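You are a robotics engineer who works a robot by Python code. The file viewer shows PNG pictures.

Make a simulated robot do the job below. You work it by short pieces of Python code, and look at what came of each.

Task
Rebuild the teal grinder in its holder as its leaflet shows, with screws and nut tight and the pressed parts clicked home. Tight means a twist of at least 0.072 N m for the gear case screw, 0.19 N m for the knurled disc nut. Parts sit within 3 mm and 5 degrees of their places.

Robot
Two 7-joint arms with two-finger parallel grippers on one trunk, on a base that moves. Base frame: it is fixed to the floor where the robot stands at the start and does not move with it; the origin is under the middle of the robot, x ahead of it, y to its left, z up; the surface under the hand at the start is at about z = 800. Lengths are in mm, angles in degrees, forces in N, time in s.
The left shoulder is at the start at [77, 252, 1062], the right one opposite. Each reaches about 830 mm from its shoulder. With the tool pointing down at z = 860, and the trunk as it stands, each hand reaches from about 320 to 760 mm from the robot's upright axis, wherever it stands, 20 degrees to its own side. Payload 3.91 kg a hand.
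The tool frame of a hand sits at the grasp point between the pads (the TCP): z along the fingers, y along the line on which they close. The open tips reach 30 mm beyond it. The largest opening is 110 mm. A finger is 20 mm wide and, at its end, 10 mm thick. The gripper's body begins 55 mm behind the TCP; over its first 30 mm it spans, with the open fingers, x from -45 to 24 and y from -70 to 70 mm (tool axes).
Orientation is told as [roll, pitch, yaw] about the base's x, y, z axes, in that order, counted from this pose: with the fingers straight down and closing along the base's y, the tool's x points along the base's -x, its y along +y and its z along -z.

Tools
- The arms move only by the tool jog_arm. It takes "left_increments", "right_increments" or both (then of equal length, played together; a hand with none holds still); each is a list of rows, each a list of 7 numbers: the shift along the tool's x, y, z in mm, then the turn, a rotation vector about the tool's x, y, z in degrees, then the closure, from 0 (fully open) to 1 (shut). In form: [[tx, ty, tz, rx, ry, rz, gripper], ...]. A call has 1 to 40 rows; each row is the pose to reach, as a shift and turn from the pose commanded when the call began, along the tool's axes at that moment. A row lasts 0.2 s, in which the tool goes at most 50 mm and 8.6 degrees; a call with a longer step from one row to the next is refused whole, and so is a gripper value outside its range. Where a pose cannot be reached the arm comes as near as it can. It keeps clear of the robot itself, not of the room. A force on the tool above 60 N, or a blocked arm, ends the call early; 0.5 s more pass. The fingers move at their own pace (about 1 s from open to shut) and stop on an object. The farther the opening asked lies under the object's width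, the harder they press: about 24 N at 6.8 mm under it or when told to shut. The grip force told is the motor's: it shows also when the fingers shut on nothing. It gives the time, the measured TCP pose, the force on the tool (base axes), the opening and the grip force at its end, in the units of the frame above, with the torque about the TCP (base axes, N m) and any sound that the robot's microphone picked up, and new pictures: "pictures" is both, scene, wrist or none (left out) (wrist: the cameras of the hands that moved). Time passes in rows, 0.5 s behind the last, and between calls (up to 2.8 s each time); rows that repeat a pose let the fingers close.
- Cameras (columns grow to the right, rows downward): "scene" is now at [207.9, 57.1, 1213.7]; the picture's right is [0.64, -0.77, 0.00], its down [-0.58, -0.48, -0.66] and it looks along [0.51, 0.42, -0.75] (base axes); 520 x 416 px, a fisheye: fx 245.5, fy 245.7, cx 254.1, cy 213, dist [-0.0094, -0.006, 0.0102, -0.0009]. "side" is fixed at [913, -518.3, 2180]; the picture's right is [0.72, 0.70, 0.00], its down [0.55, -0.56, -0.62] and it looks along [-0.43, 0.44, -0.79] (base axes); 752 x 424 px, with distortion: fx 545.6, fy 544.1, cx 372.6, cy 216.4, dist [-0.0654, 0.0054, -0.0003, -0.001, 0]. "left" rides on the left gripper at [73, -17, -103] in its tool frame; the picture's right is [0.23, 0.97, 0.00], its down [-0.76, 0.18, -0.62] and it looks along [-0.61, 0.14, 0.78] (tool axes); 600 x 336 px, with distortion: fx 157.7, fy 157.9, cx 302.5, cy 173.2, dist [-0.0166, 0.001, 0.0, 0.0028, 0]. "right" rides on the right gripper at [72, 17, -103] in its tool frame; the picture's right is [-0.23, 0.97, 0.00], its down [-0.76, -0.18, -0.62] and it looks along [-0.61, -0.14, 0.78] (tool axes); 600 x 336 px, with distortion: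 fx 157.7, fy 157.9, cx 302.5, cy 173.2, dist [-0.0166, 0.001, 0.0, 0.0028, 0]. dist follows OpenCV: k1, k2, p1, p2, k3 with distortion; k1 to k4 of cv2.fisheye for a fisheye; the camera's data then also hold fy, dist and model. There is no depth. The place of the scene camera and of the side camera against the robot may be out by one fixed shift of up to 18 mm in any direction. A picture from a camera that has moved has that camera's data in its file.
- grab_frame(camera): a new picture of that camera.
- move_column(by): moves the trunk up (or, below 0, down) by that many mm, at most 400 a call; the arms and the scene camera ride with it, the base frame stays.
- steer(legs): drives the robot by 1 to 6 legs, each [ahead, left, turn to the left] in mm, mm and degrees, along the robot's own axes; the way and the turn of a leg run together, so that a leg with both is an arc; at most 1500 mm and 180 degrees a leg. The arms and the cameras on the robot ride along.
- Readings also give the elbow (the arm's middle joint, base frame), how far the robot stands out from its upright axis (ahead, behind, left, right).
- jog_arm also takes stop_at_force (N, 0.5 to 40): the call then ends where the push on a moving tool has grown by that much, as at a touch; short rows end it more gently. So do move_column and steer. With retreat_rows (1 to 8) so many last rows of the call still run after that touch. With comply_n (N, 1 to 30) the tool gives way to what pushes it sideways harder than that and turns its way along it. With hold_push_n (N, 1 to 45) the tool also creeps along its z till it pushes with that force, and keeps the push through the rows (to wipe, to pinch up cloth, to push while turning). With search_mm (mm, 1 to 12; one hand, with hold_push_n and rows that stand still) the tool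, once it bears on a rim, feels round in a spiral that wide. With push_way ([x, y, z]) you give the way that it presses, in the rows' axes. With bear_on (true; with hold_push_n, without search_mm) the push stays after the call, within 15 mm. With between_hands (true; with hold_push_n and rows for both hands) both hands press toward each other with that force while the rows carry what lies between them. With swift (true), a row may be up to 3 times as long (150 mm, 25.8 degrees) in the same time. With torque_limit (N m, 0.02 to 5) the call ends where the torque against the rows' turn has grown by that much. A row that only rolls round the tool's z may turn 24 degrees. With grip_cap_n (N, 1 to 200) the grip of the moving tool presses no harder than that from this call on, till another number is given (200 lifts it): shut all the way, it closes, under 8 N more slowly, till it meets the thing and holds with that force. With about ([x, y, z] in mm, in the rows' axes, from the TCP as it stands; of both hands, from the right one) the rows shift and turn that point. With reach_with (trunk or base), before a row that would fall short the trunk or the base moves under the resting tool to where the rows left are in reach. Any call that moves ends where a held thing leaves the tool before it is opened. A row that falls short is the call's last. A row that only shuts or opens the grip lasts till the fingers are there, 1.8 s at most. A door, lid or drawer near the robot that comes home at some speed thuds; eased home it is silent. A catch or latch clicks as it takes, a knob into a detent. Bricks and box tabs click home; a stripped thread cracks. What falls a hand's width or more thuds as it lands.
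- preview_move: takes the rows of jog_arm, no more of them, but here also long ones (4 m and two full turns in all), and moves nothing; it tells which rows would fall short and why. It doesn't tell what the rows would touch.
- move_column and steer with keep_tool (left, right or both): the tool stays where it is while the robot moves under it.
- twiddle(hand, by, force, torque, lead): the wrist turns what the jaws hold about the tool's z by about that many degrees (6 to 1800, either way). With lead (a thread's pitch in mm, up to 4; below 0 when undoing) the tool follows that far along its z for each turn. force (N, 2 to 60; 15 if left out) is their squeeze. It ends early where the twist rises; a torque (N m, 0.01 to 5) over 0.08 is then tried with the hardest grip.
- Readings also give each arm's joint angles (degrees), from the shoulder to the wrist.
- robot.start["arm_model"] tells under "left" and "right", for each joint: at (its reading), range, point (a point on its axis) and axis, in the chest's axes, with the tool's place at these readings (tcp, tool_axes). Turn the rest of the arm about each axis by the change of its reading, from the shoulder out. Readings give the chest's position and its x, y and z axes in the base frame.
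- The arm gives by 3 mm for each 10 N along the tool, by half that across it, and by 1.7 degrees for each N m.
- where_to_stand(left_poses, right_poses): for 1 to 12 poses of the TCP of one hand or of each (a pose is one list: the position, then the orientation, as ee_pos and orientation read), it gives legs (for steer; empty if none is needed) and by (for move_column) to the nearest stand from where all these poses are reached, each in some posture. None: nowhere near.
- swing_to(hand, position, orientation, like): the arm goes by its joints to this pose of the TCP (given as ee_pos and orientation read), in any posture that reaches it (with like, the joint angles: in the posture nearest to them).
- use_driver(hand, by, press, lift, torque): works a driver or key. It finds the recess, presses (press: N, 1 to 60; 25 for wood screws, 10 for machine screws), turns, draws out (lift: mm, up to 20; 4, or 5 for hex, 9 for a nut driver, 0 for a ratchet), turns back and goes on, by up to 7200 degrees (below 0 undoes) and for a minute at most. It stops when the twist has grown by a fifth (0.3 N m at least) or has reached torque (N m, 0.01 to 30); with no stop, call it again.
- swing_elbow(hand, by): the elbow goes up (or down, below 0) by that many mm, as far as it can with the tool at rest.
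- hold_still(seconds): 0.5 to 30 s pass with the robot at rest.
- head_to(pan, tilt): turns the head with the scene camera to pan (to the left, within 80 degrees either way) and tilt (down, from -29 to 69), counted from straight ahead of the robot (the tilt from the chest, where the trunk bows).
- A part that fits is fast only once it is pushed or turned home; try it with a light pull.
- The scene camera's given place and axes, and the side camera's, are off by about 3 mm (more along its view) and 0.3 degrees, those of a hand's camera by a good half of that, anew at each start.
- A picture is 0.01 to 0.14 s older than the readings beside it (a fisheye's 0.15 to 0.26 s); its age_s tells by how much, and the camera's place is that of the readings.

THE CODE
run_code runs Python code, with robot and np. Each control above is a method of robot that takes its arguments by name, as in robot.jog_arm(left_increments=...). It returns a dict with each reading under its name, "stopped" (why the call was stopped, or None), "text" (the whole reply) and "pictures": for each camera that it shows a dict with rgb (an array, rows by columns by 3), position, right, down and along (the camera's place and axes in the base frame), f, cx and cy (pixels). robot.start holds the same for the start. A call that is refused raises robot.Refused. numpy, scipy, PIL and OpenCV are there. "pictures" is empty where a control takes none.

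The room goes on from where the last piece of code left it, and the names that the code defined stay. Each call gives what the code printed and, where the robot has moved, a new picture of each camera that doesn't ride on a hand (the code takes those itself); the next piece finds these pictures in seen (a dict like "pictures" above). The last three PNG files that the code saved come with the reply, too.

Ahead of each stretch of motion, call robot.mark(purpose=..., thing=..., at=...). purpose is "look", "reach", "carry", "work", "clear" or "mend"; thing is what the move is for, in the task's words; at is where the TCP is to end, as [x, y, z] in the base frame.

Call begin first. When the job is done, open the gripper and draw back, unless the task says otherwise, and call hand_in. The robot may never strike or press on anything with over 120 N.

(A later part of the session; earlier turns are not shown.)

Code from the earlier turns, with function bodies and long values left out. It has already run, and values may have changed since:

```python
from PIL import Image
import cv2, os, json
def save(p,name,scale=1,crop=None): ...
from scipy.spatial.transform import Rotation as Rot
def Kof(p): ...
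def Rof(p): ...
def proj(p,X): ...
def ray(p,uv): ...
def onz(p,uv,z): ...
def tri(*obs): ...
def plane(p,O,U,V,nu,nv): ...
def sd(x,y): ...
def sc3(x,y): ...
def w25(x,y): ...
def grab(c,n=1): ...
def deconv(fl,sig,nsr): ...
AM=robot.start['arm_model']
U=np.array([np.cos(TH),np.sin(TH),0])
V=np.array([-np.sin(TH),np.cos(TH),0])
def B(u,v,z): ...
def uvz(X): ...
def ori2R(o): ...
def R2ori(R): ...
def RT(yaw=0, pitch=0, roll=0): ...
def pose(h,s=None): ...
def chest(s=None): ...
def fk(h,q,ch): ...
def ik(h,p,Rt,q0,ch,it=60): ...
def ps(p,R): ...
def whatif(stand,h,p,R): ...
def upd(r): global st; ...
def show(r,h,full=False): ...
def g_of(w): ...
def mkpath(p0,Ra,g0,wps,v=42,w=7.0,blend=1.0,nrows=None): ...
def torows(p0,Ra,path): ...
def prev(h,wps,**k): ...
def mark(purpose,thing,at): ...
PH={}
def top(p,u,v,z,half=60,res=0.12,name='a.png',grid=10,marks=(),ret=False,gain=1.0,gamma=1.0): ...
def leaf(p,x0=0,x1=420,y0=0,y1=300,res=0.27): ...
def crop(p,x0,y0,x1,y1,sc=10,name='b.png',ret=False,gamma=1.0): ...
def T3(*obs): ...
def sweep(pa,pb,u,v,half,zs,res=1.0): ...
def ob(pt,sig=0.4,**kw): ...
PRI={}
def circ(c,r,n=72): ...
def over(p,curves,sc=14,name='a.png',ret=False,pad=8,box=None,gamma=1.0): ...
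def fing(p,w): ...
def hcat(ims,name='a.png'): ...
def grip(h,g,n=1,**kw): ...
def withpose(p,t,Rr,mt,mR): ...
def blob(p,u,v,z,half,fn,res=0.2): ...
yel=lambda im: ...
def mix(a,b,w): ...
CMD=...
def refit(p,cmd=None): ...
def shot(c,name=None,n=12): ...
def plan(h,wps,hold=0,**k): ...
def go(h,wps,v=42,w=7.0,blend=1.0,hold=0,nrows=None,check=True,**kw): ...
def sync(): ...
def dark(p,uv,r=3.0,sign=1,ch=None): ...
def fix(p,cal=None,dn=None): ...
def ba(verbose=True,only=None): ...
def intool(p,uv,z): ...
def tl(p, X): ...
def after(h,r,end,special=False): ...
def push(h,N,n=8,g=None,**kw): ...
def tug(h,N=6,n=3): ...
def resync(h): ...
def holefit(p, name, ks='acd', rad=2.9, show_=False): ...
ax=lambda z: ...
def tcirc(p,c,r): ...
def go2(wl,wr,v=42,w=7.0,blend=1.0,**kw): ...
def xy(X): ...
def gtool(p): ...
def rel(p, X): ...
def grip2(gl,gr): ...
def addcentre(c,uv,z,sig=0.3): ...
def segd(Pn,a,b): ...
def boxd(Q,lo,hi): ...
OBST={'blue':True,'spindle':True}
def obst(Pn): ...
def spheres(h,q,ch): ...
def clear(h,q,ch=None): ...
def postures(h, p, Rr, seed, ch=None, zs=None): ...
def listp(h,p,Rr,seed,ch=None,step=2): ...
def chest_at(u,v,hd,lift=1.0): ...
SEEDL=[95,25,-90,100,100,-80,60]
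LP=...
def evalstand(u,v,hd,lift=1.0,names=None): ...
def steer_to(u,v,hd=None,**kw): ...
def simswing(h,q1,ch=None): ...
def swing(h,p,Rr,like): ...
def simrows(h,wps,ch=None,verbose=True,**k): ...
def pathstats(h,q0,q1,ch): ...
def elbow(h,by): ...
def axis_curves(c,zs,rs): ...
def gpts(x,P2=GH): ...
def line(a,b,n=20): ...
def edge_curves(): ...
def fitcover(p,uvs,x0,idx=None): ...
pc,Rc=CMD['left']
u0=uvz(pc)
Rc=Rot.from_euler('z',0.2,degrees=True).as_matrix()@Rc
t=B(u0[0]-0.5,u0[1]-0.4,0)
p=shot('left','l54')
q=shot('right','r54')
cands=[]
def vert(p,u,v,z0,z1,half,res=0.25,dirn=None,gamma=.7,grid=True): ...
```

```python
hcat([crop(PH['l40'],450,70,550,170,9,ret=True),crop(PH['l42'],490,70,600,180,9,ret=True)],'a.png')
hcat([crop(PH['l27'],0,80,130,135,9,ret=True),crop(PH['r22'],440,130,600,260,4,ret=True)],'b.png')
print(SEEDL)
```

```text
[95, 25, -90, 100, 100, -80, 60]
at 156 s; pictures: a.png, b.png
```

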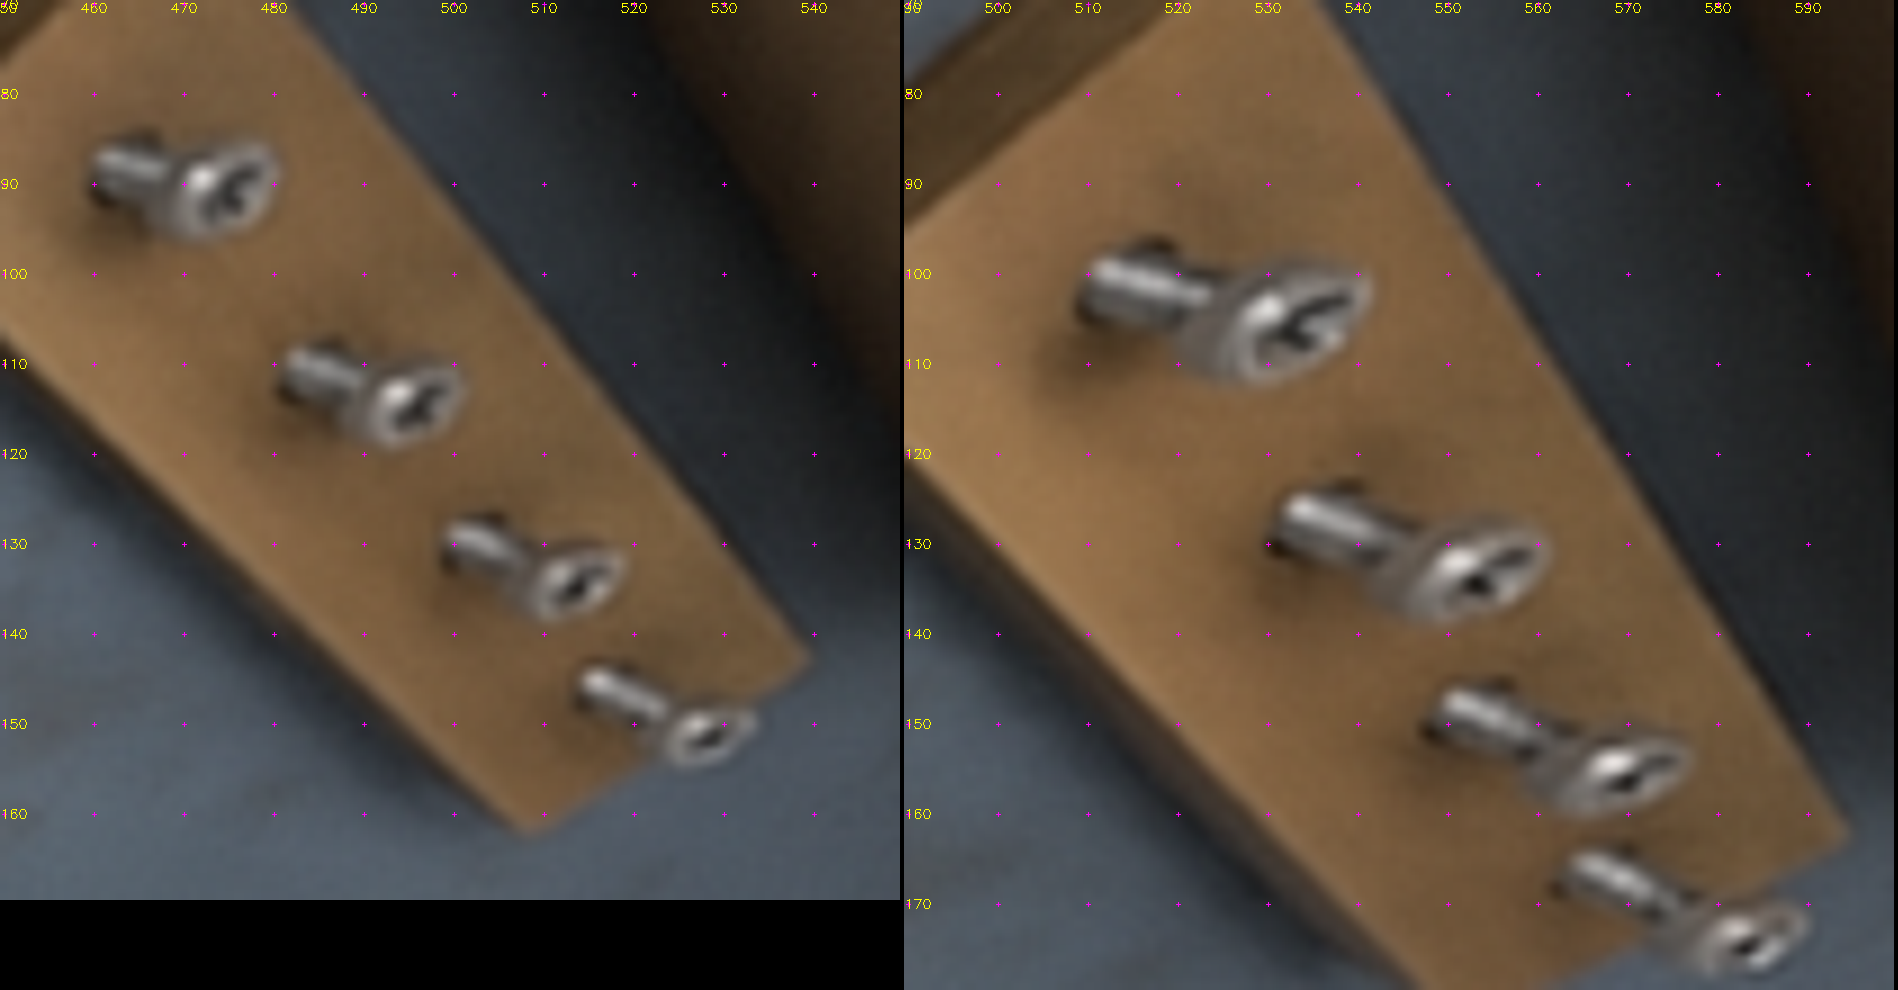

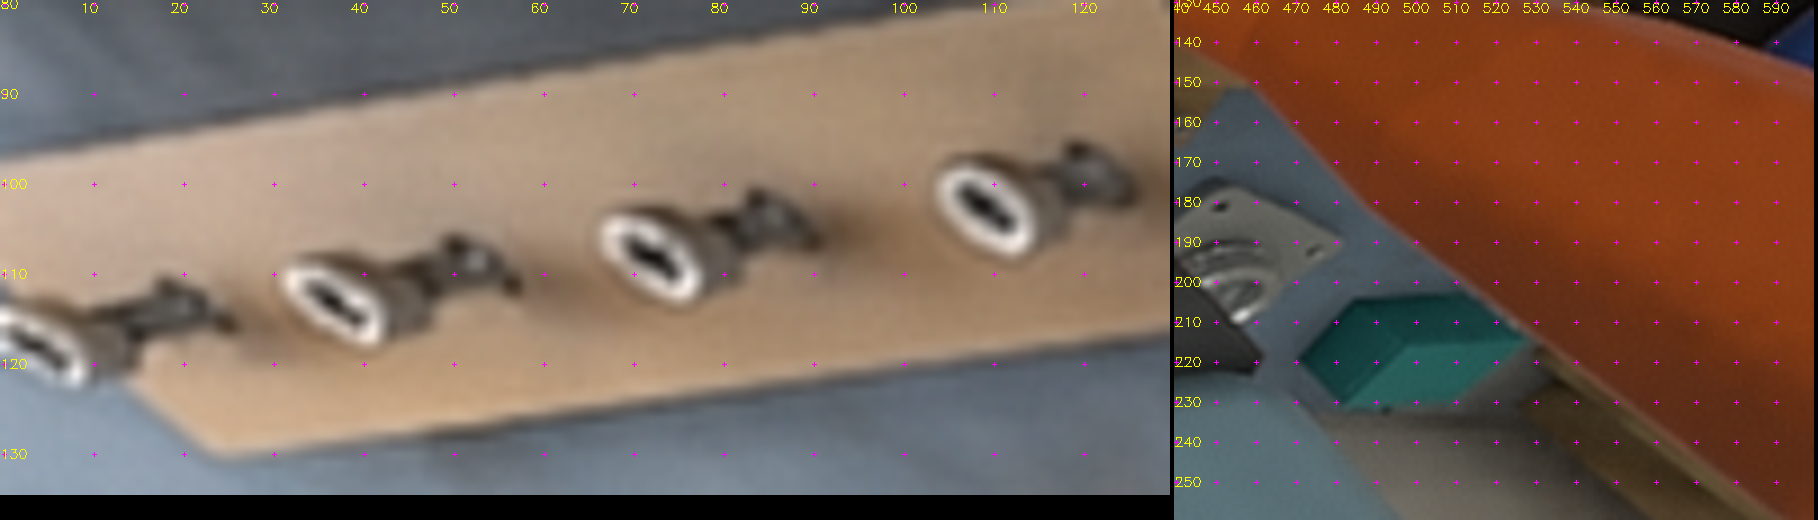

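```python
ob('sc1',0.4,l40=(475.0,90.7),l42=(533.4,105.2),l27=(3.7,117.7))
ob('sc2',0.4,l40=(495.7,114.5),l42=(553.6,133.0),l27=(36.8,112.9))
ob('sc3',0.4,l40=(513.7,134.3),l42=(570.0,155.4),l27=(72,107.9))
ob('sc4',0.4,l40=(528.3,151.3),l42=(583.5,173.8),l27=(109.2,102.5))
ob('cv2',0.5,l40=(490,187.3),l41=(523,208.6),l49=dark(PH['l49'],(307.3,91),3.2))
ob('cv3',0.5,l40=(443.7,204.5),l41=(467.3,226))
ob('cv4',0.5,l40=(449,222),l41=(471,242.6),l49=dark(PH['l49'],(303,165.6),2.4))
ob('cvd1',0.5,l40=(456.5,197.7),l41=(483.3,219.5),l49=dark(PH['l49'],(274,118.3),2.6))
for n,a,b in(('gA',(274.7,95.3),(275,109.8)),('gB',(333.2,109.3),(345.9,126.3)),('gC',(316.3,157),(323.8,178.8)),('gD',(268.3,147.7),(267.8,169))):
    ob(n,0.4,l40=dark(PH['l40'],a,3.2,ch=(1,-1,0)),l41=dark(PH['l41'],b,3.4,ch=(1,-1,0))); PRI[n]=(np.array([788,177,801.5]),[99,99,0.4])
ba(only=['sc1','sc2','sc3','sc4','cv2','cv3','cv4','cvd1','gA','gB','gC','gD','hole_a','hole_b','hole_c','hole_d','blue_top'])
hcat([crop(PH['l40'],180,20,370,140,5,ret=True),crop(PH['l41'],160,20,370,160,4,ret=True)])
```

```text
left [-0.63 -0.28 -2.77  0.23 -0.13 -0.07]; right [-0.09 -0.26 -1.11  0.11  0.21  0.1 ]; scene [ 4.81  6.48 10.25  0.37 -0.02 -0.11]; side [-4.360e+00  8.200e+00  1.008e+01  1.000e-02 -8.000e-02  1.600e-01]; 
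blue_top [ 594.2  406.3 1026. ] sd [0.6 0.6 0.8] scene0[ 0.5 -0. ] side0[-0.1 -0.2] s22[ 0.  -0.2] d22[-0.2  0.1] l24[ 0.1 -0.1]
cv2 [719.8 466.2 808. ] sd [0.6 0.5 0.9] l24[0. 0.] d22[ 0.  -0.1] l27[-0.  -0.1] l40[-0.1  0. ] l41[0. 0.] l49[-0.2  0.1]
cv3 [777.2 442.8 808.2] sd [0.6 0.6 0.9] l24[0.1 0.2] d22[-0.1 -0.1] s22[-0.   0.1] l27[-0.  0.] l40[-0.1 -0.1] l41[ 0. -0.]
cv4 [800.2 500.  808.3] sd [0.7 0.8 1.1] l24[0.1 0.2] d22[-0.  -0.1] l40[ 0.1 -0.2] l41[-0.1 -0. ] l49[-0.1 -0.1]
cvd1 [757.8 446.1 808. ] sd [0.6 0.5 0.9] l24[ 0.1 -0.2] d22[-0.   0.1] s22[ 0.7 -0.2] l27[ 0.1 -0. ] l40[0.3 0.2] l41[-0.1 -0. ] l49[ 0.1 -0.1]
gA [767.3 138.7 801.5] sd [0.6 0.7 0.4] l40[-0. -0.] l41[0. 0.]
gB [749.6 198.1 801.5] sd [0.5 0.7 0.4] l40[0.1 0.1] l41[-0.1 -0.1]
gC [809.1 215.7 801.5] sd [0.7 0.9 0.4] l40[0. 0.] l41[-0. -0.]
gD [826.8 156.4 801.5] sd [0.9 0.7 0.4] l40[-0.   0.1] l41[ 0.  -0.1]
hole_a [440.  269.4 861.9] sd [0.3 0.4 0.6] s1[-0.1  0.1] d1[0.2 0.2] left0[-0.1  0.1] r6[-0.4 -0. ] l6[0.  0.1] s6[ 0.1 -0.2] r7[-0.3 -0. ] l18[-0.1 -0.1] r8[ 0.4 -0.3] r9[0.3 0. ] r12[ 0.7 -0.1] r13[-0.1  0. ] r14[0.1 0.1] r15[0.  0.1] r16[-0.2  0. ] r19[ 0.1 -0.2] r21[ 0.5 -0.2] r24[-0.   0.1] l24[-0.  0.] s22[ 0.3 -0.2] r30[0.1 0.2] l30[0.  0.1] l35[0.2 0.1] r35[0.2 0. ] r40[-0.6  0.1]
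hole_b [501.5 269.5 862. ] sd [0.3 0.4 0.6] s1[ 0.2 -0.2] d1[ 0.1 -0.1] left0[ 0.1 -0.1] r6[-0.  -0.1] l6[0.  0.1] s6[0.  0.1] r7[ 0.  -0.2] l18[0.2 0.7] l24[-0.3 -0.1] s22[-0.2  0.1] l30[-0.1 -0.3] l35[-0.  -0.2] r35[-0.   0.1] r40[0.1 0.3]
hole_c [501.5 207.2 861.9] sd [0.3 0.4 0.6] s1[-0. -0.] d1[ 0.2 -0. ] left0[ 0.1 -0. ] l6[-0.  0.] s6[ 0. -0.] r7[0. 0.] l18[-0.   0.1] r8[0.2 0.3] r9[-0.3 -0.3] r12[-0.2 -0.2] r13[ 0.1 -0.4] r14[ 0.2 -0. ] r15[ 0.1 -0. ] r16[0.2 0.4] r19[0.2 0.1] r21[-0.1  0.1] r24[-0.2 -0. ] l24[ 0.1 -0.1] s22[ 0.1 -0.2] r30[-0.1 -0.1] l30[ 0. -0.] l35[-0.2  0.2] r35[-0.1 -0.1]
hole_d [439.5 207.6 861.8] sd [0.3 0.3 0.6] s1[-0.1  0.2] d1[0.1 0.1] left0[0.1 0.1] r6[0.3 0. ] l6[-0.1 -0.1] s6[-0.1  0.1] r7[0.2 0.1] r18[ 0.2 -0.1] r8[-0.5  0. ] r9[-0.1  0.1] r12[-0.1  0.3] r13[ 0.2 -0.1] r14[-0.2 -0. ] r15[-0.1  0. ] r16[-0.  -0.4] r19[-0.2  0. ] r21[-0.3  0.2] l24[0.1 0. ] s22[-0.1 -0.2] r30[-0.1 -0. ] l35[0.1 0. ] r35[-0.2 -0.1] r40[ 0.5 -0.4]
sc1 [670.6 286.7 825.7] sd [0.6 0.7 0.9] l40[0.  0.1] l42[ 0.  -0.1] l27[0.  0.1]
sc2 [670.7 326.4 825.5] sd [0.6 0.7 0.8] l40[ 0.1 -0.1] l42[-0. -0.] l27[0.  0.1]
sc3 [670.6 366.6 825.4] sd [0.6 0.7 0.8] l40[-0.2  0.1] l42[0.1 0. ] l27[-0.  -0.1]
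sc4 [670.6 406.8 825.3] sd [0.6 0.7 0.9] l40[0.1 0. ] l42[-0.1  0. ] l27[-0. -0.]
at 156 s; pictures: a.png
```

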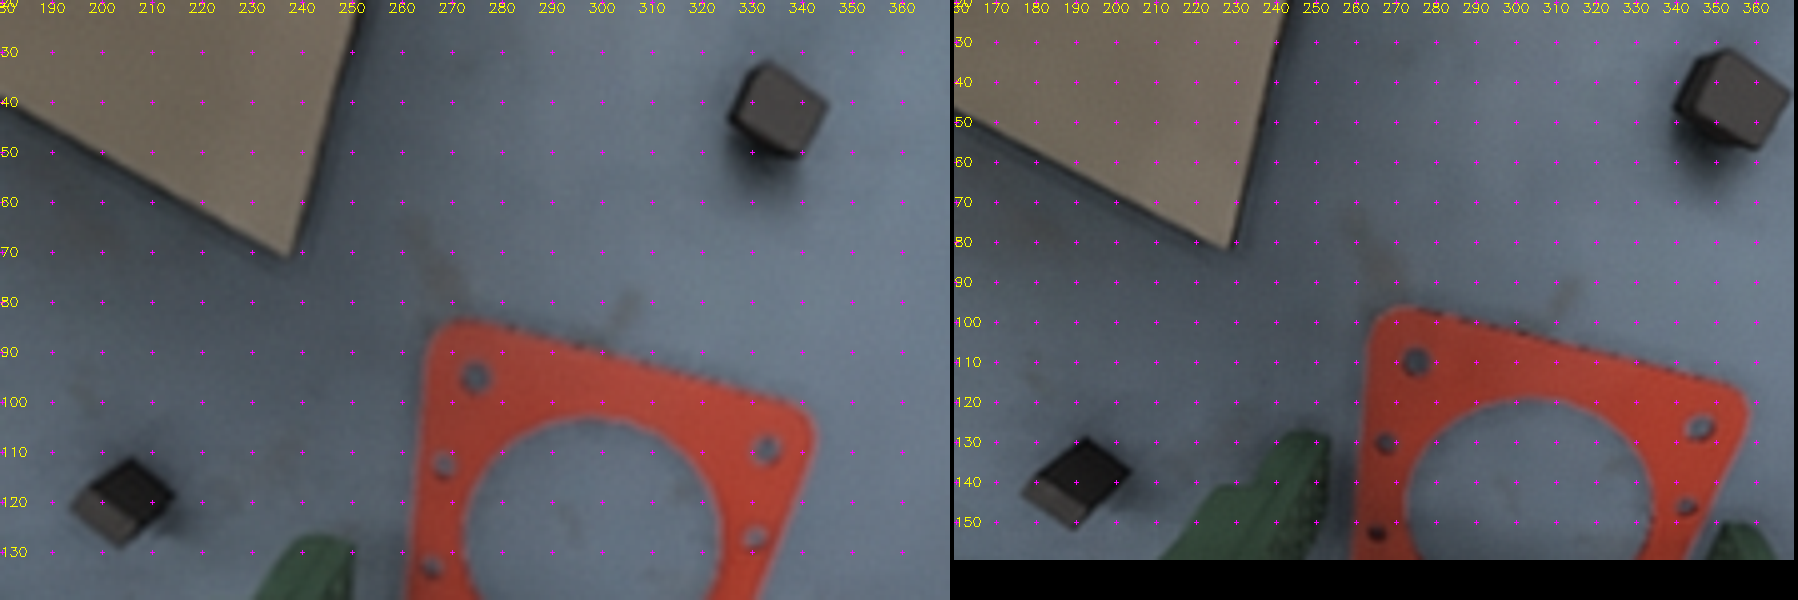

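```python
LP.update({'drv':(B(595,406.7,972),0),'drv_up':(B(595,406.7,1070),0),'sc1':(B(670.6,286.7,975),0),'sc4':(B(670.6,406.7,975),0),'ha_hi':(B(440,269.4,1075),0),'ha_lo':(B(440,269.4,1005),0),'hc_hi':(B(501.5,207.2,1075),0),'hd_hi':(B(440,207.4,1075),0),
 'brg':(B(403,465.5,832),-50),'brg_up':(B(410,455,900),-50),'nut':(B(459,441.6,832),-50),'nut_up':(B(459,430,930),-50),'grd':(B(583,559,840),0),'dsc':(B(781.6,346.8,830),0),'cap':(B(803,608,840),10),'case':(B(470.6,238.3,930),-50)})
nm=['drv','drv_up','sc1','sc4','ha_hi','ha_lo','hc_hi','hd_hi','brg','brg_up','nut','nut_up','grd','dsc','cap','case']
OBST['blue']=False
for s3 in [(149.3,169.6,-19.3),(110,185,-19.3),(85,190,-19.3)]: evalstand(*s3,names=nm)
OBST['blue']=True
print(AM['left']['range'])
```

```text
STAND 149.3 169.6 -19.3 1.0 shoulder [ 259.   401.9 1233. ]
   nut q4 137 q2 84 (elbow z,clear) [(1004, 31), (1067, 31), (1126, 31), (1157, 31), (1171, 31), (1179, 31), (1186, 31), (1193, 31), (1203, 31)]
   cap q4 44 q2 53 (elbow z,clear) [(1198, 13), (1183, 13), (1164, 13), (1144, 13), (1122, 13), (1098, 13), (1075, 13), (1055, 13), (1043, 13), (1041, 13)]
   drv q4 126 q2 79 (elbow z,clear) [(1283, 35), (1252, 35), (1229, 35), (1209, 35), (1189, 35), (1162, 35), (1119, 35), (1055, 35)]
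   drv_up q4 128 q2 80 (elbow z,clear) [(1309, 129), (1281, 129), (1258, 129), (1239, 129), (1221, 129), (1197, 129), (1159, 129)]
   sc1 q4 106 q2 54 (elbow z,clear) [(1349, 59), (1315, 59), (1263, 59), (1213, 59), (1164, 59), (1114, 59), (1060, 59)]
   sc4 q4 110 q2 71 (elbow z,clear) [(1307, 62), (1265, 62), (1232, 62), (1202, 62), (1171, 62), (1133, 62), (1082, 62)]
   ha_hi --
   ha_lo --
   hc_hi q4 133 q2 41 (elbow z,clear) [(1490, 157), (1458, 157), (1398, 157), (1331, 157), (1264, 157), (1196, 157), (1141, 138)]
   hd_hi q4 142 q2 36 (elbow z,clear) [(1523, 186), (1498, 186), (1446, 186), (1379, 186), (1306, 186), (1232, 186), (1157, 136)]
   brg q4 143 q2 90 (elbow z,clear) [(1210, 84), (1207, 84), (1207, 84), (1207, 84), (1207, 84), (1207, 84), (1207, 84), (1206, 84)]
   brg_up --
   nut_up --
   grd q4 111 q2 91 (elbow z,clear) [(1319, 29), (1277, 29), (1233, 29), (1221, 29), (1218, 29), (1217, 29), (1216, 29), (1215, 29), (1214, 29), (1212, 29)]
   dsc q4 67 q2 37 (elbow z,clear) [(1228, 34), (1198, 34), (1164, 34), (1127, 34), (1090, 34), (1052, 34), (1018, 27), (993, 7), (981, -21), (984, -44)]
   case q4 137 q2 46 (elbow z,clear) [(1010, 69), (1064, 69), (1122, 69), (1181, 69), (1245, 69), (1313, 69), (1353, 69)]
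STAND 110 185 -19.3 1.0 shoulder [ 219.7  417.3 1233. ]
   nut q4 131 q2 79 (elbow z,clear) [(951, 31), (1004, 31), (1066, 31), (1115, 31), (1143, 31), (1160, 31), (1173, 31), (1187, 31), (1204, 31), (1219, 31)]
   cap --
   drv q4 118 q2 73 (elbow z,clear) [(1305, 35), (1264, 35), (1231, 35), (1203, 35), (1173, 35), (1136, 35), (1085, 35)]
   drv_up q4 119 q2 74 (elbow z,clear) [(1339, 129), (1304, 129), (1269, 129), (1241, 129), (1213, 129), (1179, 129), (1138, 129)]
   sc1 q4 96 q2 49 (elbow z,clear) [(1345, 59), (1312, 59), (1262, 59), (1212, 59), (1162, 59), (1111, 59), (1061, 59)]
   sc4 q4 100 q2 65 (elbow z,clear) [(1317, 62), (1272, 62), (1233, 62), (1197, 62), (1160, 62), (1116, 62), (1066, 62)]
   ha_hi q4 142 q2 51 (elbow z,clear) [(1475, 177), (1418, 177), (1353, 177), (1292, 177), (1231, 177), (1168, 177)]
   ha_lo q4 142 q2 51 (elbow z,clear) [(1418, 128), (1353, 128), (1286, 128), (1224, 128), (1164, 128), (1102, 128)]
   hc_hi q4 124 q2 41 (elbow z,clear) [(1473, 157), (1424, 157), (1361, 157), (1296, 157), (1229, 157), (1162, 157)]
   hd_hi q4 134 q2 36 (elbow z,clear) [(1505, 186), (1466, 186), (1407, 186), (1338, 186), (1267, 186), (1195, 186), (1140, 139)]
   brg q4 139 q2 86 (elbow z,clear) [(1208, 84), (1200, 84), (1195, 84), (1191, 84), (1187, 84), (1181, 84), (1169, 84), (1136, 84), (1074, 84)]
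   brg_up --
   nut_up q4 142 q2 85 (elbow z,clear) [(1235, 110), (1221, 110), (1213, 110), (1206, 110), (1199, 110), (1189, 110), (1167, 110), (1112, 110), (1032, 110)]
   grd q4 105 q2 84 (elbow z,clear) [(973, 29), (1032, 29), (1100, 29), (1153, 29), (1176, 29), (1188, 29), (1197, 29), (1204, 29), (1213, 29), (1227, 29)]
   dsc q4 50 q2 32 (elbow z,clear) [(1203, 34), (1190, 34), (1165, 34), (1137, 34), (1106, 34), (1077, 34), (1050, 26), (1030, 11), (1021, -8), (1022, -22), (1035, -23)]
   case q4 129 q2 45 (elbow z,clear) [(1010, 69), (1066, 69), (1125, 69), (1185, 69), (1249, 69), (1315, 69), (1356, 69)]
STAND 85 190 -19.3 1.0 shoulder [ 194.7  422.3 1233. ]
   nut q4 127 q2 76 (elbow z,clear) [(934, 31), (980, 31), (1040, 31), (1095, 31), (1129, 31), (1151, 31), (1168, 31), (1184, 31), (1204, 31), (1225, 31)]
   cap --
   drv q4 112 q2 69 (elbow z,clear) [(1313, 35), (1268, 35), (1232, 35), (1200, 35), (1166, 35), (1125, 35), (1073, 35)]
   drv_up q4 114 q2 71 (elbow z,clear) [(1349, 129), (1312, 129), (1274, 129), (1242, 129), (1210, 129), (1172, 129), (1139, 129)]
   sc1 q4 89 q2 46 (elbow z,clear) [(1340, 59), (1308, 59), (1260, 59), (1210, 59), (1161, 59), (1112, 59), (1065, 59)]
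   sc4 q4 94 q2 61 (elbow z,clear) [(1317, 62), (1273, 62), (1232, 62), (1194, 62), (1155, 62), (1110, 62), (1062, 62)]
   ha_hi q4 137 q2 51 (elbow z,clear) [(1466, 177), (1414, 177), (1351, 177), (1290, 177), (1231, 177), (1169, 177)]
   ha_lo q4 137 q2 51 (elbow z,clear) [(1413, 128), (1352, 128), (1286, 128), (1225, 128), (1166, 128), (1105, 128)]
   hc_hi q4 119 q2 40 (elbow z,clear) [(1466, 157), (1419, 157), (1358, 157), (1294, 157), (1229, 157), (1164, 157)]
   hd_hi q4 130 q2 37 (elbow z,clear) [(1495, 187), (1460, 186), (1402, 186), (1334, 186), (1265, 186), (1195, 186), (1141, 153)]
   brg q4 135 q2 84 (elbow z,clear) [(1003, 84), (1067, 84), (1127, 84), (1159, 84), (1173, 84), (1181, 84), (1188, 84), (1195, 84), (1204, 84)]
   brg_up q4 143 q2 89 (elbow z,clear) [(1217, 112), (1215, 112), (1213, 112), (1212, 112), (1210, 112), (1209, 112), (1206, 112), (1191, 112), (1131, 112), (1049, 112)]
   nut_up q4 138 q2 83 (elbow z,clear) [(1248, 110), (1233, 110), (1218, 110), (1206, 110), (1194, 110), (1180, 110), (1156, 110), (1106, 110), (1031, 110)]
   grd q4 100 q2 79 (elbow z,clear) [(953, 29), (998, 29), (1059, 29), (1117, 29), (1152, 29), (1172, 29), (1186, 29), (1198, 29), (1212, 29), (1232, 29)]
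   dsc q4 35 q2 25 (elbow z,clear) [(1173, 34), (1165, 34), (1149, 34), (1130, 34), (1110, 34), (1091, 31), (1075, 21), (1064, 13), (1059, 4), (1062, -2), (1073, 0)]
   case q4 125 q2 44 (elbow z,clear) [(1011, 69), (1068, 69), (1127, 69), (1186, 69), (1249, 69), (1313, 69), (1354, 69)]
[[-66.0, 170.0], [-23.0, 147.0], [-147.0, 147.0], [2.0, 144.0], [-164.0, 164.0], [-115.0, 115.0], [-172.0, 172.0]]
at 156 s; pictures: none, as the robot has not moved
```

```python
mark('clear','cover',B(470.8,239.3,972))
pc,Rc=CMD['left']
r=grip('left',g_of(54))
r=go('left',[(B(470.8,239.3,972),Rc,g_of(58))],v=30)
p=shot('left','l55'); q=shot('right','r55')
hcat([crop(p,245,60,365,180,8,ret=True),crop(q,420,55,560,165,7,ret=True,gamma=.7)],'b.png')
mark('reach','electric driver',B(595,406.7,972))
r=steer_to(88,190)
p=shot('left','l56'); q=shot('right','r56')
hcat([np.array(Image.fromarray(a['rgb']).resize((950,532),Image.BICUBIC)) for a in(p,q)],'a.png')
```

```text
t=156.2 stopped=None left: uvz=[470.9 239.8 907.2] rpy(bench)=[ -0.   -0.1 -56.1] F=[-0.3  0.2  0.6] T=[-0.01, 0.0, 0.01] w=53.9 gf=0.0 q=[107.9, 39.9, -124.7, 136.7, 67.2, -66.2, 63.6] elbow=[ 582.4  491.6 1232.4]
   | left joints allow a turn about the tool's z of: [240.0, -120.0]
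t=157.6 stopped=None left: uvz=[470.3 238.  974.1] rpy(bench)=[  0.   -0.2 -56.1] F=[0.6 0.4 0.5] T=[0.01, 0.01, -0.01] w=57.8 gf=0.1 q=[115.9, 42.7, -118.7, 141.2, 79.1, -70.4, 61.1] elbow=[ 578.7  505.9 1273. ]
   | left joints allow a turn about the tool's z of: [240.0, -110.0]
    err [-0.5 -1.3  2.1] [-0.06 -0.08  0.  ] 5 rows
leg [-64.6  -0.9   0. ] now [ 95.8 186.4   0. ] -19.0 None
t=159.2 stopped=None left: uvz=[411.4 258.3 971.3] rpy(bench)=[ -0.   -0.1 -56.1] F=[0.1 0.1 0.2] T=[0.0, -0.02, -0.03] w=57.8 gf=0.0 q=[115.8, 42.6, -118.7, 141.1, 79.0, -70.4, 61.2] elbow=[ 514.9  526.6 1271.2]
t=159.2 stopped=None right: uvz=[421.4  50.3 964.6] rpy(bench)=[-0.2  0.2  9.8] F=[ 0.1 -0.7  0.3] T=[0.03, 0.02, 0.0] w=32.0 gf=0.1 q=[97.1, 18.7, -96.5, 112.8, -99.5, 84.9, -113.8] elbow=[ 319.8 -238.4 1187.4]
at 159 s; pictures: scene, side, b.png, a.png
```

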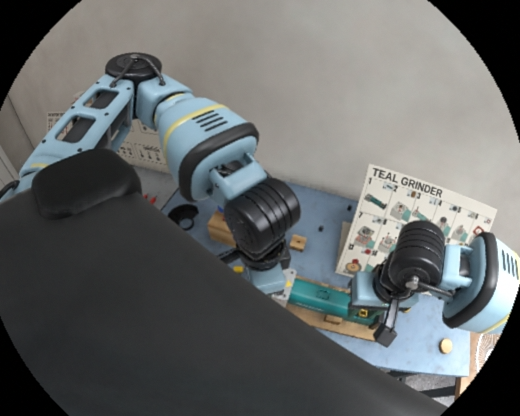

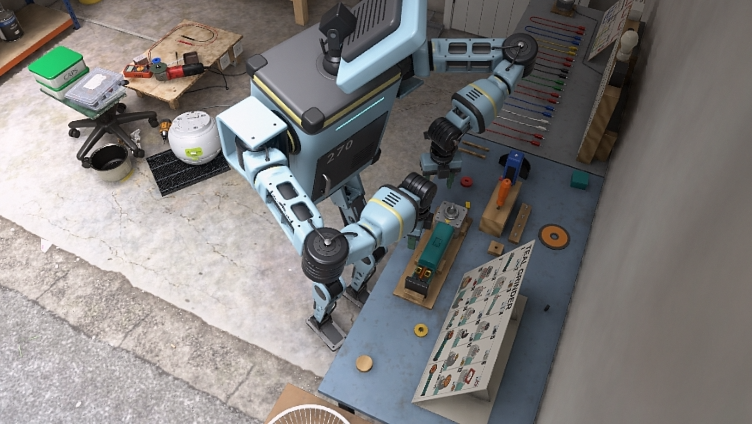

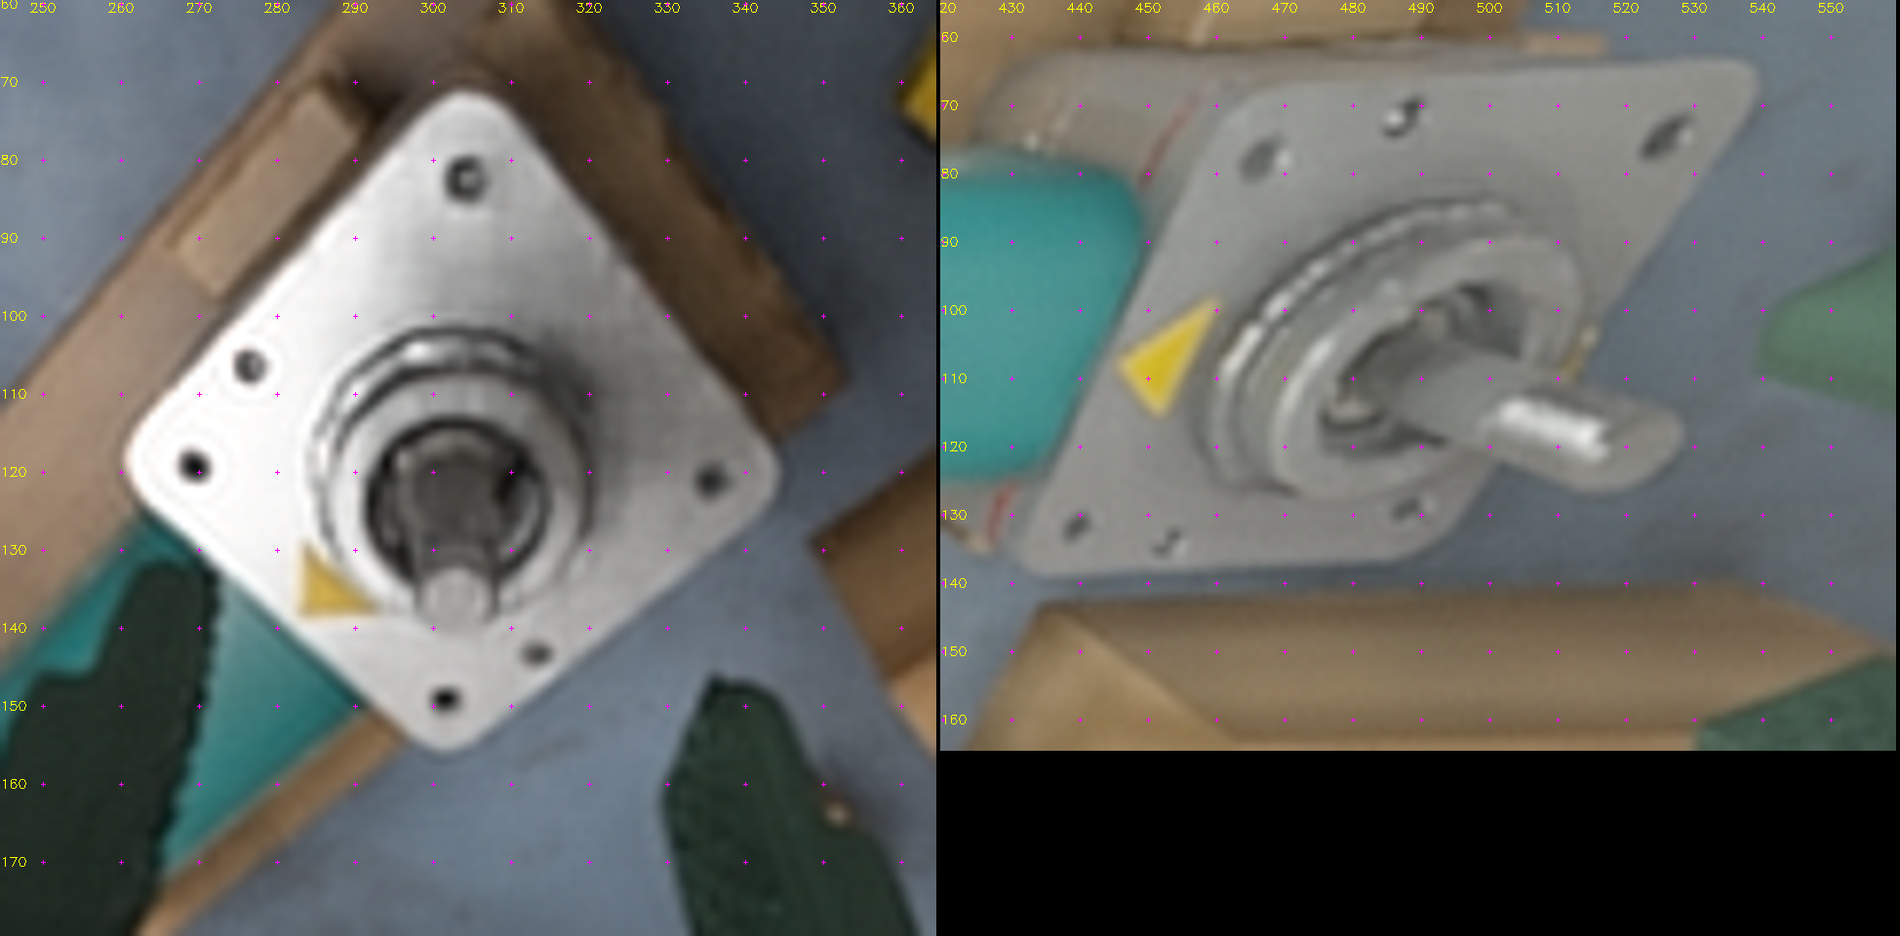

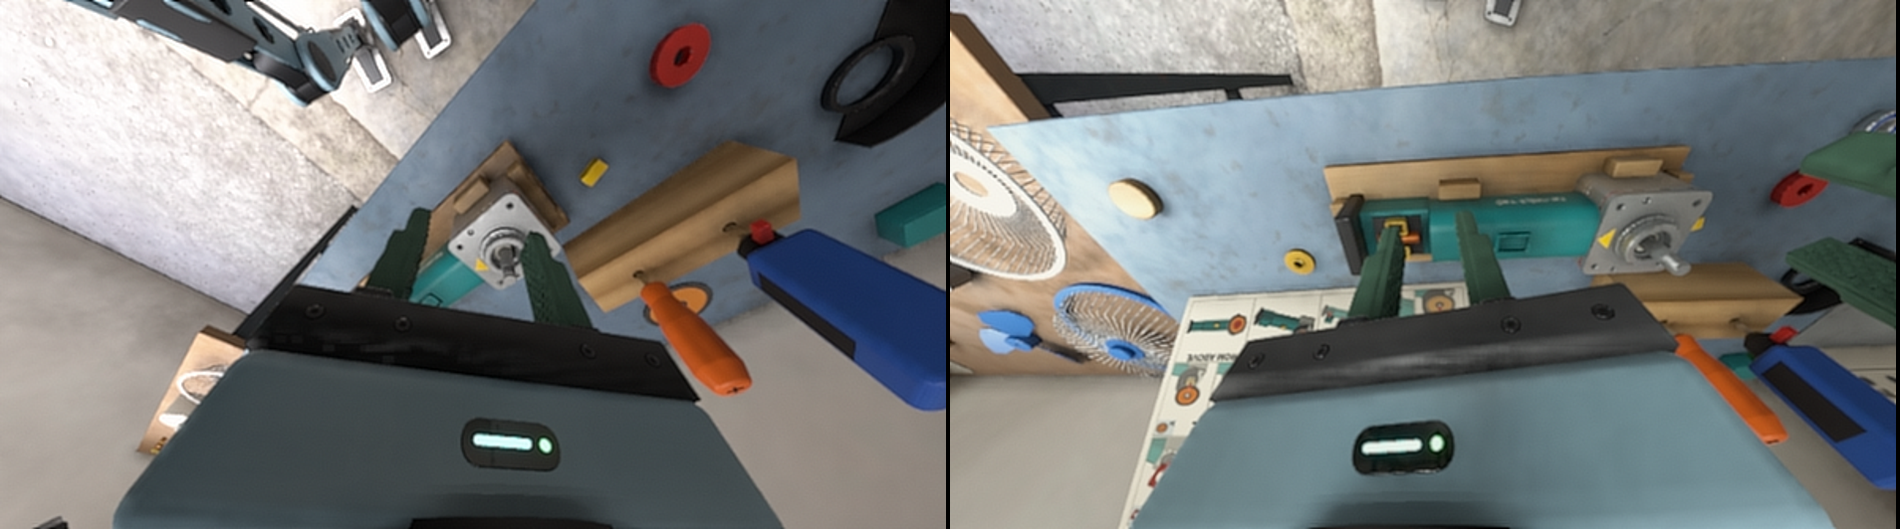

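```python
hcat([crop(PH['l56'],275,110,365,195,10,ret=True),crop(PH['r56'],390,105,490,185,10,ret=True)],'a.png')
hcat([vert(PH[k],595,406.7,850,1060,50,0.22) for k in('l56','r56')]+[vert(PH['l56'],595,406.7,850,1060,50,0.22,dirn=90),vert(PH['l56'],575,406.7,850,1060,50,0.22,dirn=0)],'b.png')
```

```text
at 159 s; pictures: a.png, b.png
```

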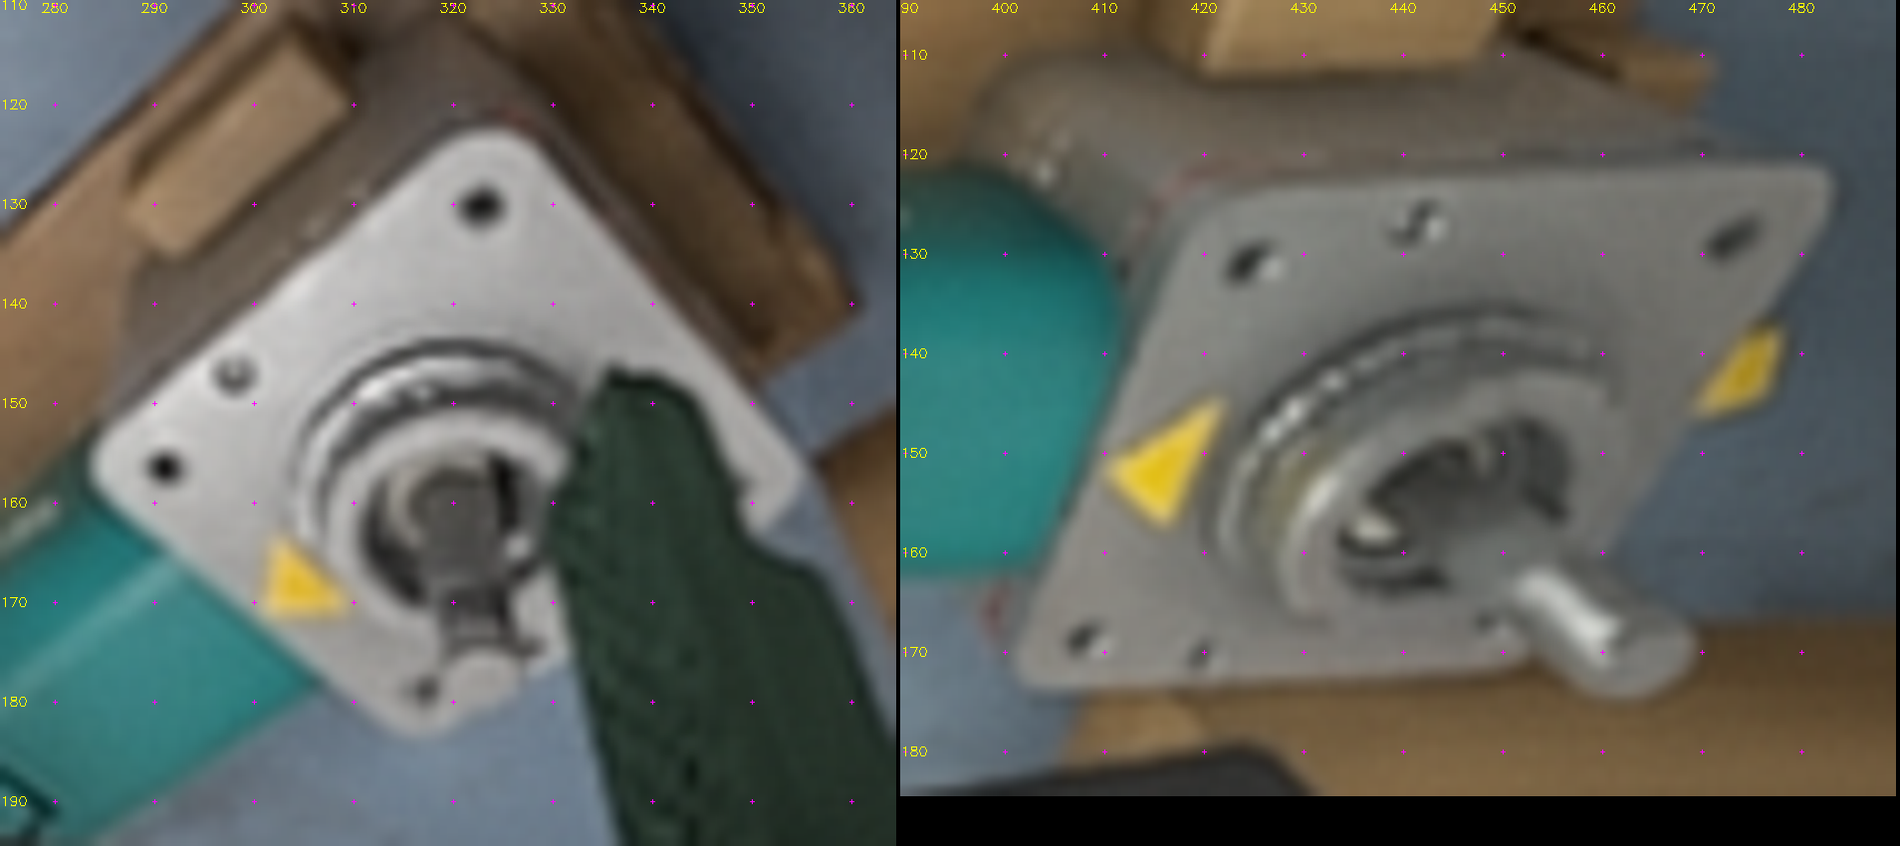

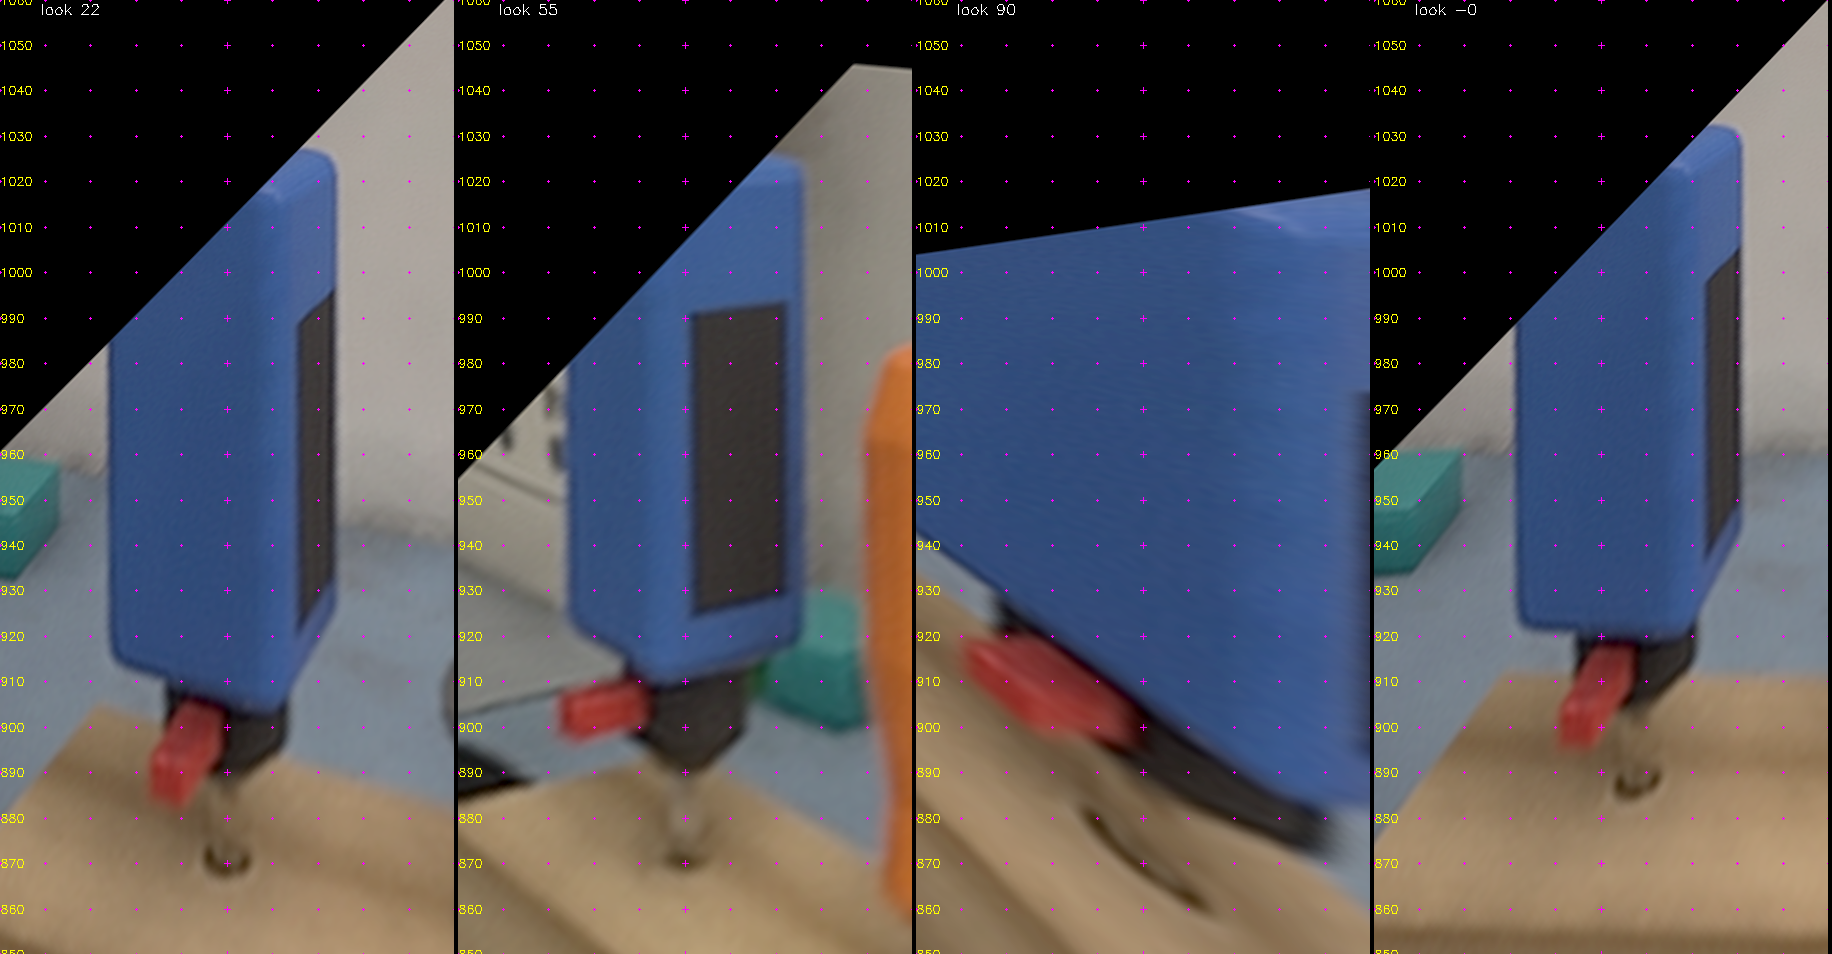

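```python
ob('ca',0.4,l55=(304.2,82.3),l56=(322.8,130.1),r55=(526.2,75.2),r56=(473.2,128.3))
ob('cb',0.4,l55=(335.6,121.2),r55=(488.8,129),r56=(449.4,167.1))
ob('cc',0.4,l55=(301.6,149.1),l56=(317.2,178.7),r55=(439.8,131.5),r56=(408.5,168.8))
ob('cd',0.4,l55=(269.4,119.2),l56=(291.1,156.5),r55=(467.0,78.0),r56=(425.1,131))
ba(only=['ca','cb','cc','cd'])
for k in('l55','l56','r55','r56'): print(k,PH[k]['dn'].round(2))
R0=RT(0)
wps=[(B(490,325,1070),RT(-25),g_of(64)),(B(594.3,406.4,1078),R0,g_of(64))]
q_,w_=simrows('left',wps); print(prev('left',wps))
```

```text
left [-0.6  -0.26 -2.7   0.23 -0.13 -0.07]; right [-0.11 -0.27 -1.14  0.11  0.2   0.11]; scene [ 4.81  6.47 10.25  0.37 -0.02 -0.11]; side [-4.35  8.11 10.06  0.02 -0.08  0.15]; 
ca [439.3 270.3 872.3] sd [0.6 0.7 1.2] l55[-0.   0.1] l56[0.1 0. ] r55[-0.2 -0.4] r56[0.3 0.2]
cb [500.7 270.1 872.8] sd [0.8 0.9 1.3] l55[-0.1 -0.1] r55[-0.   0.3] r56[ 0.1 -0.2]
cc [501.3 208.5 872.1] sd [0.8 0.7 1.2] l55[ 0.1 -0.1] l56[-0.2 -0. ] r55[0.2 0.2] r56[-0.3 -0.1]
cd [439.5 208.3 872.5] sd [0.6 0.7 1.1] l55[ 0. -0.] l56[0. 0.] r55[ 0.1 -0. ] r56[-0.2 -0. ]
l55 [ 0.05 -0.03  0.15 -0.   -0.01  0.  ]
l56 [ 0.06  0.09  0.    0.01  0.   -0.01]
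r55 [ 0.08  0.08 -0.1   0.03 -0.01  0.01]
r56 [-0.08 -0.17 -0.08 -0.04 -0.01  0.  ]
[414. 260. 974.] [ 116.   43. -119.  141.   79.  -71.   62.] 0 elbow z 1272 [(117, 'orange', 'body'), (130, 'blue', 'body')]
[422. 267. 984.] [ 118.   46. -118.  141.   82.  -71.   64.] 0 elbow z 1277 [(112, 'orange', 'body'), (123, 'blue', 'body')]
[432. 276. 997.] [ 120.   49. -117.  141.   84.  -72.   67.] 0 elbow z 1283 [(109, 'orange', 'body'), (111, 'blue', 'body')]
[ 442.  284. 1010.] [ 122.   52. -117.  140.   87.  -74.   69.] 0 elbow z 1288 [(101, 'blue', 'body'), (110, 'orange', 'body')]
[ 453.  293. 1023.] [ 124.   54. -116.  140.   90.  -75.   72.] 0 elbow z 1292 [(95, 'blue', 'body'), (114, 'orange', 'body')]
[ 463.  302. 1036.] [ 126.   57. -115.  139.   93.  -77.   75.] 0 elbow z 1295 [(94, 'blue', 'body'), (121, 'orange', 'body')]
[ 473.  311. 1049.] [ 128.   59. -115.  137.   95.  -78.   78.] 0 elbow z 1298 [(96, 'blue', 'body'), (131, 'orange', 'body')]
[ 484.  320. 1062.] [ 129.   61. -114.  136.   97.  -80.   81.] 0 elbow z 1300 [(101, 'blue', 'body'), (140, 'orange', 'body')]
[ 503.  335. 1070.] [ 131.   64. -114.  133.   98.  -82.   80.] 0 elbow z 1298 [(103, 'blue', 'body'), (141, 'orange', 'body')]
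[ 532.  358. 1073.] [ 131.   67. -115.  128.   98.  -84.   74.] 0 elbow z 1291 [(101, 'blue', 'body'), (135, 'orange', 'body')]
[ 564.  382. 1076.] [ 131.   69. -115.  122.   98.  -85.   68.] 0 elbow z 1286 [(103, 'blue', 'body'), (133, 'orange', 'body')]
[ 587.  400. 1077.] [ 131.   70. -116.  117.   98.  -86.   63.] 0 elbow z 1284 [(104, 'blue', 'body'), (136, 'orange', 'body')]
[ 594.  406. 1078.] [ 131.   70. -116.  116.   98.  -86.   62.] 0 elbow z 1283 [(105, 'blue', 'body'), (137, 'orange', 'body')]
every row is in reach
at 159 s; pictures: scene, side
```

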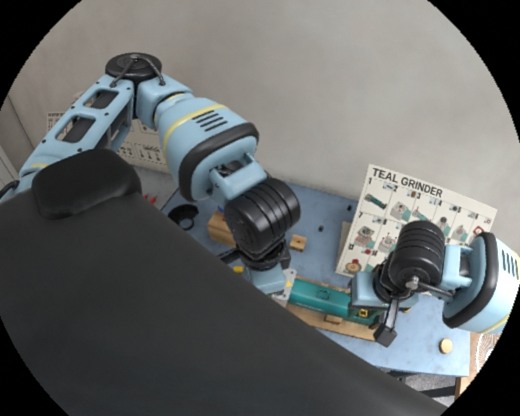

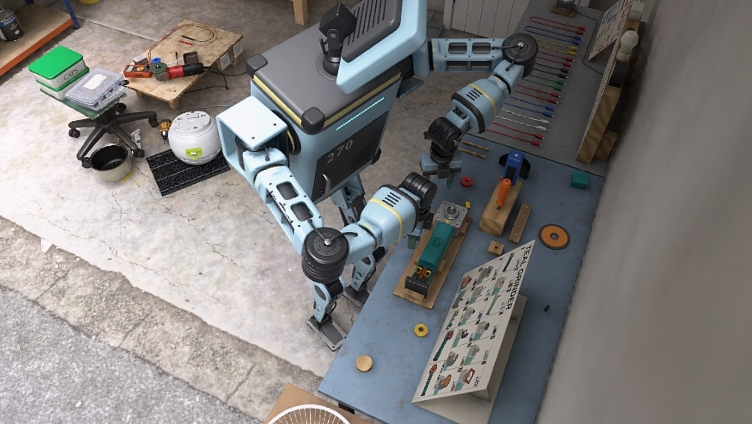

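```python
wps=[(B(490,325,1068),RT(-25),g_of(64)),(B(594.3,406.4,1070),R0,g_of(64))]
r=go('left',wps)
p=shot('left','l57'); q=shot('right','r57')
hcat([top(p,594.5,406.5,1026,half=45,res=0.1,ret=True),crop(p,240,50,370,195,7,ret=True)],'a.png')
```

```text
t=162.3 stopped=None left: uvz=[ 593.5  406.4 1069.8] rpy(bench)=[-0.3  0.1  0.1] F=[ 0.7  1.2 -0.2] T=[-0.04, 0.0, 0.02] w=64.3 gf=0.0 q=[130.0, 70.7, -114.7, 115.7, 97.5, -85.9, 62.0] elbow=[ 425.3  663.3 1281.6]
   | left joints allow a turn about the tool's z of: [230.0, -110.0]
    err [-0.8  0.  -0.2] [-0.31  0.05 19.1 ] 13 rows
at 162 s; pictures: scene, side, a.png
```

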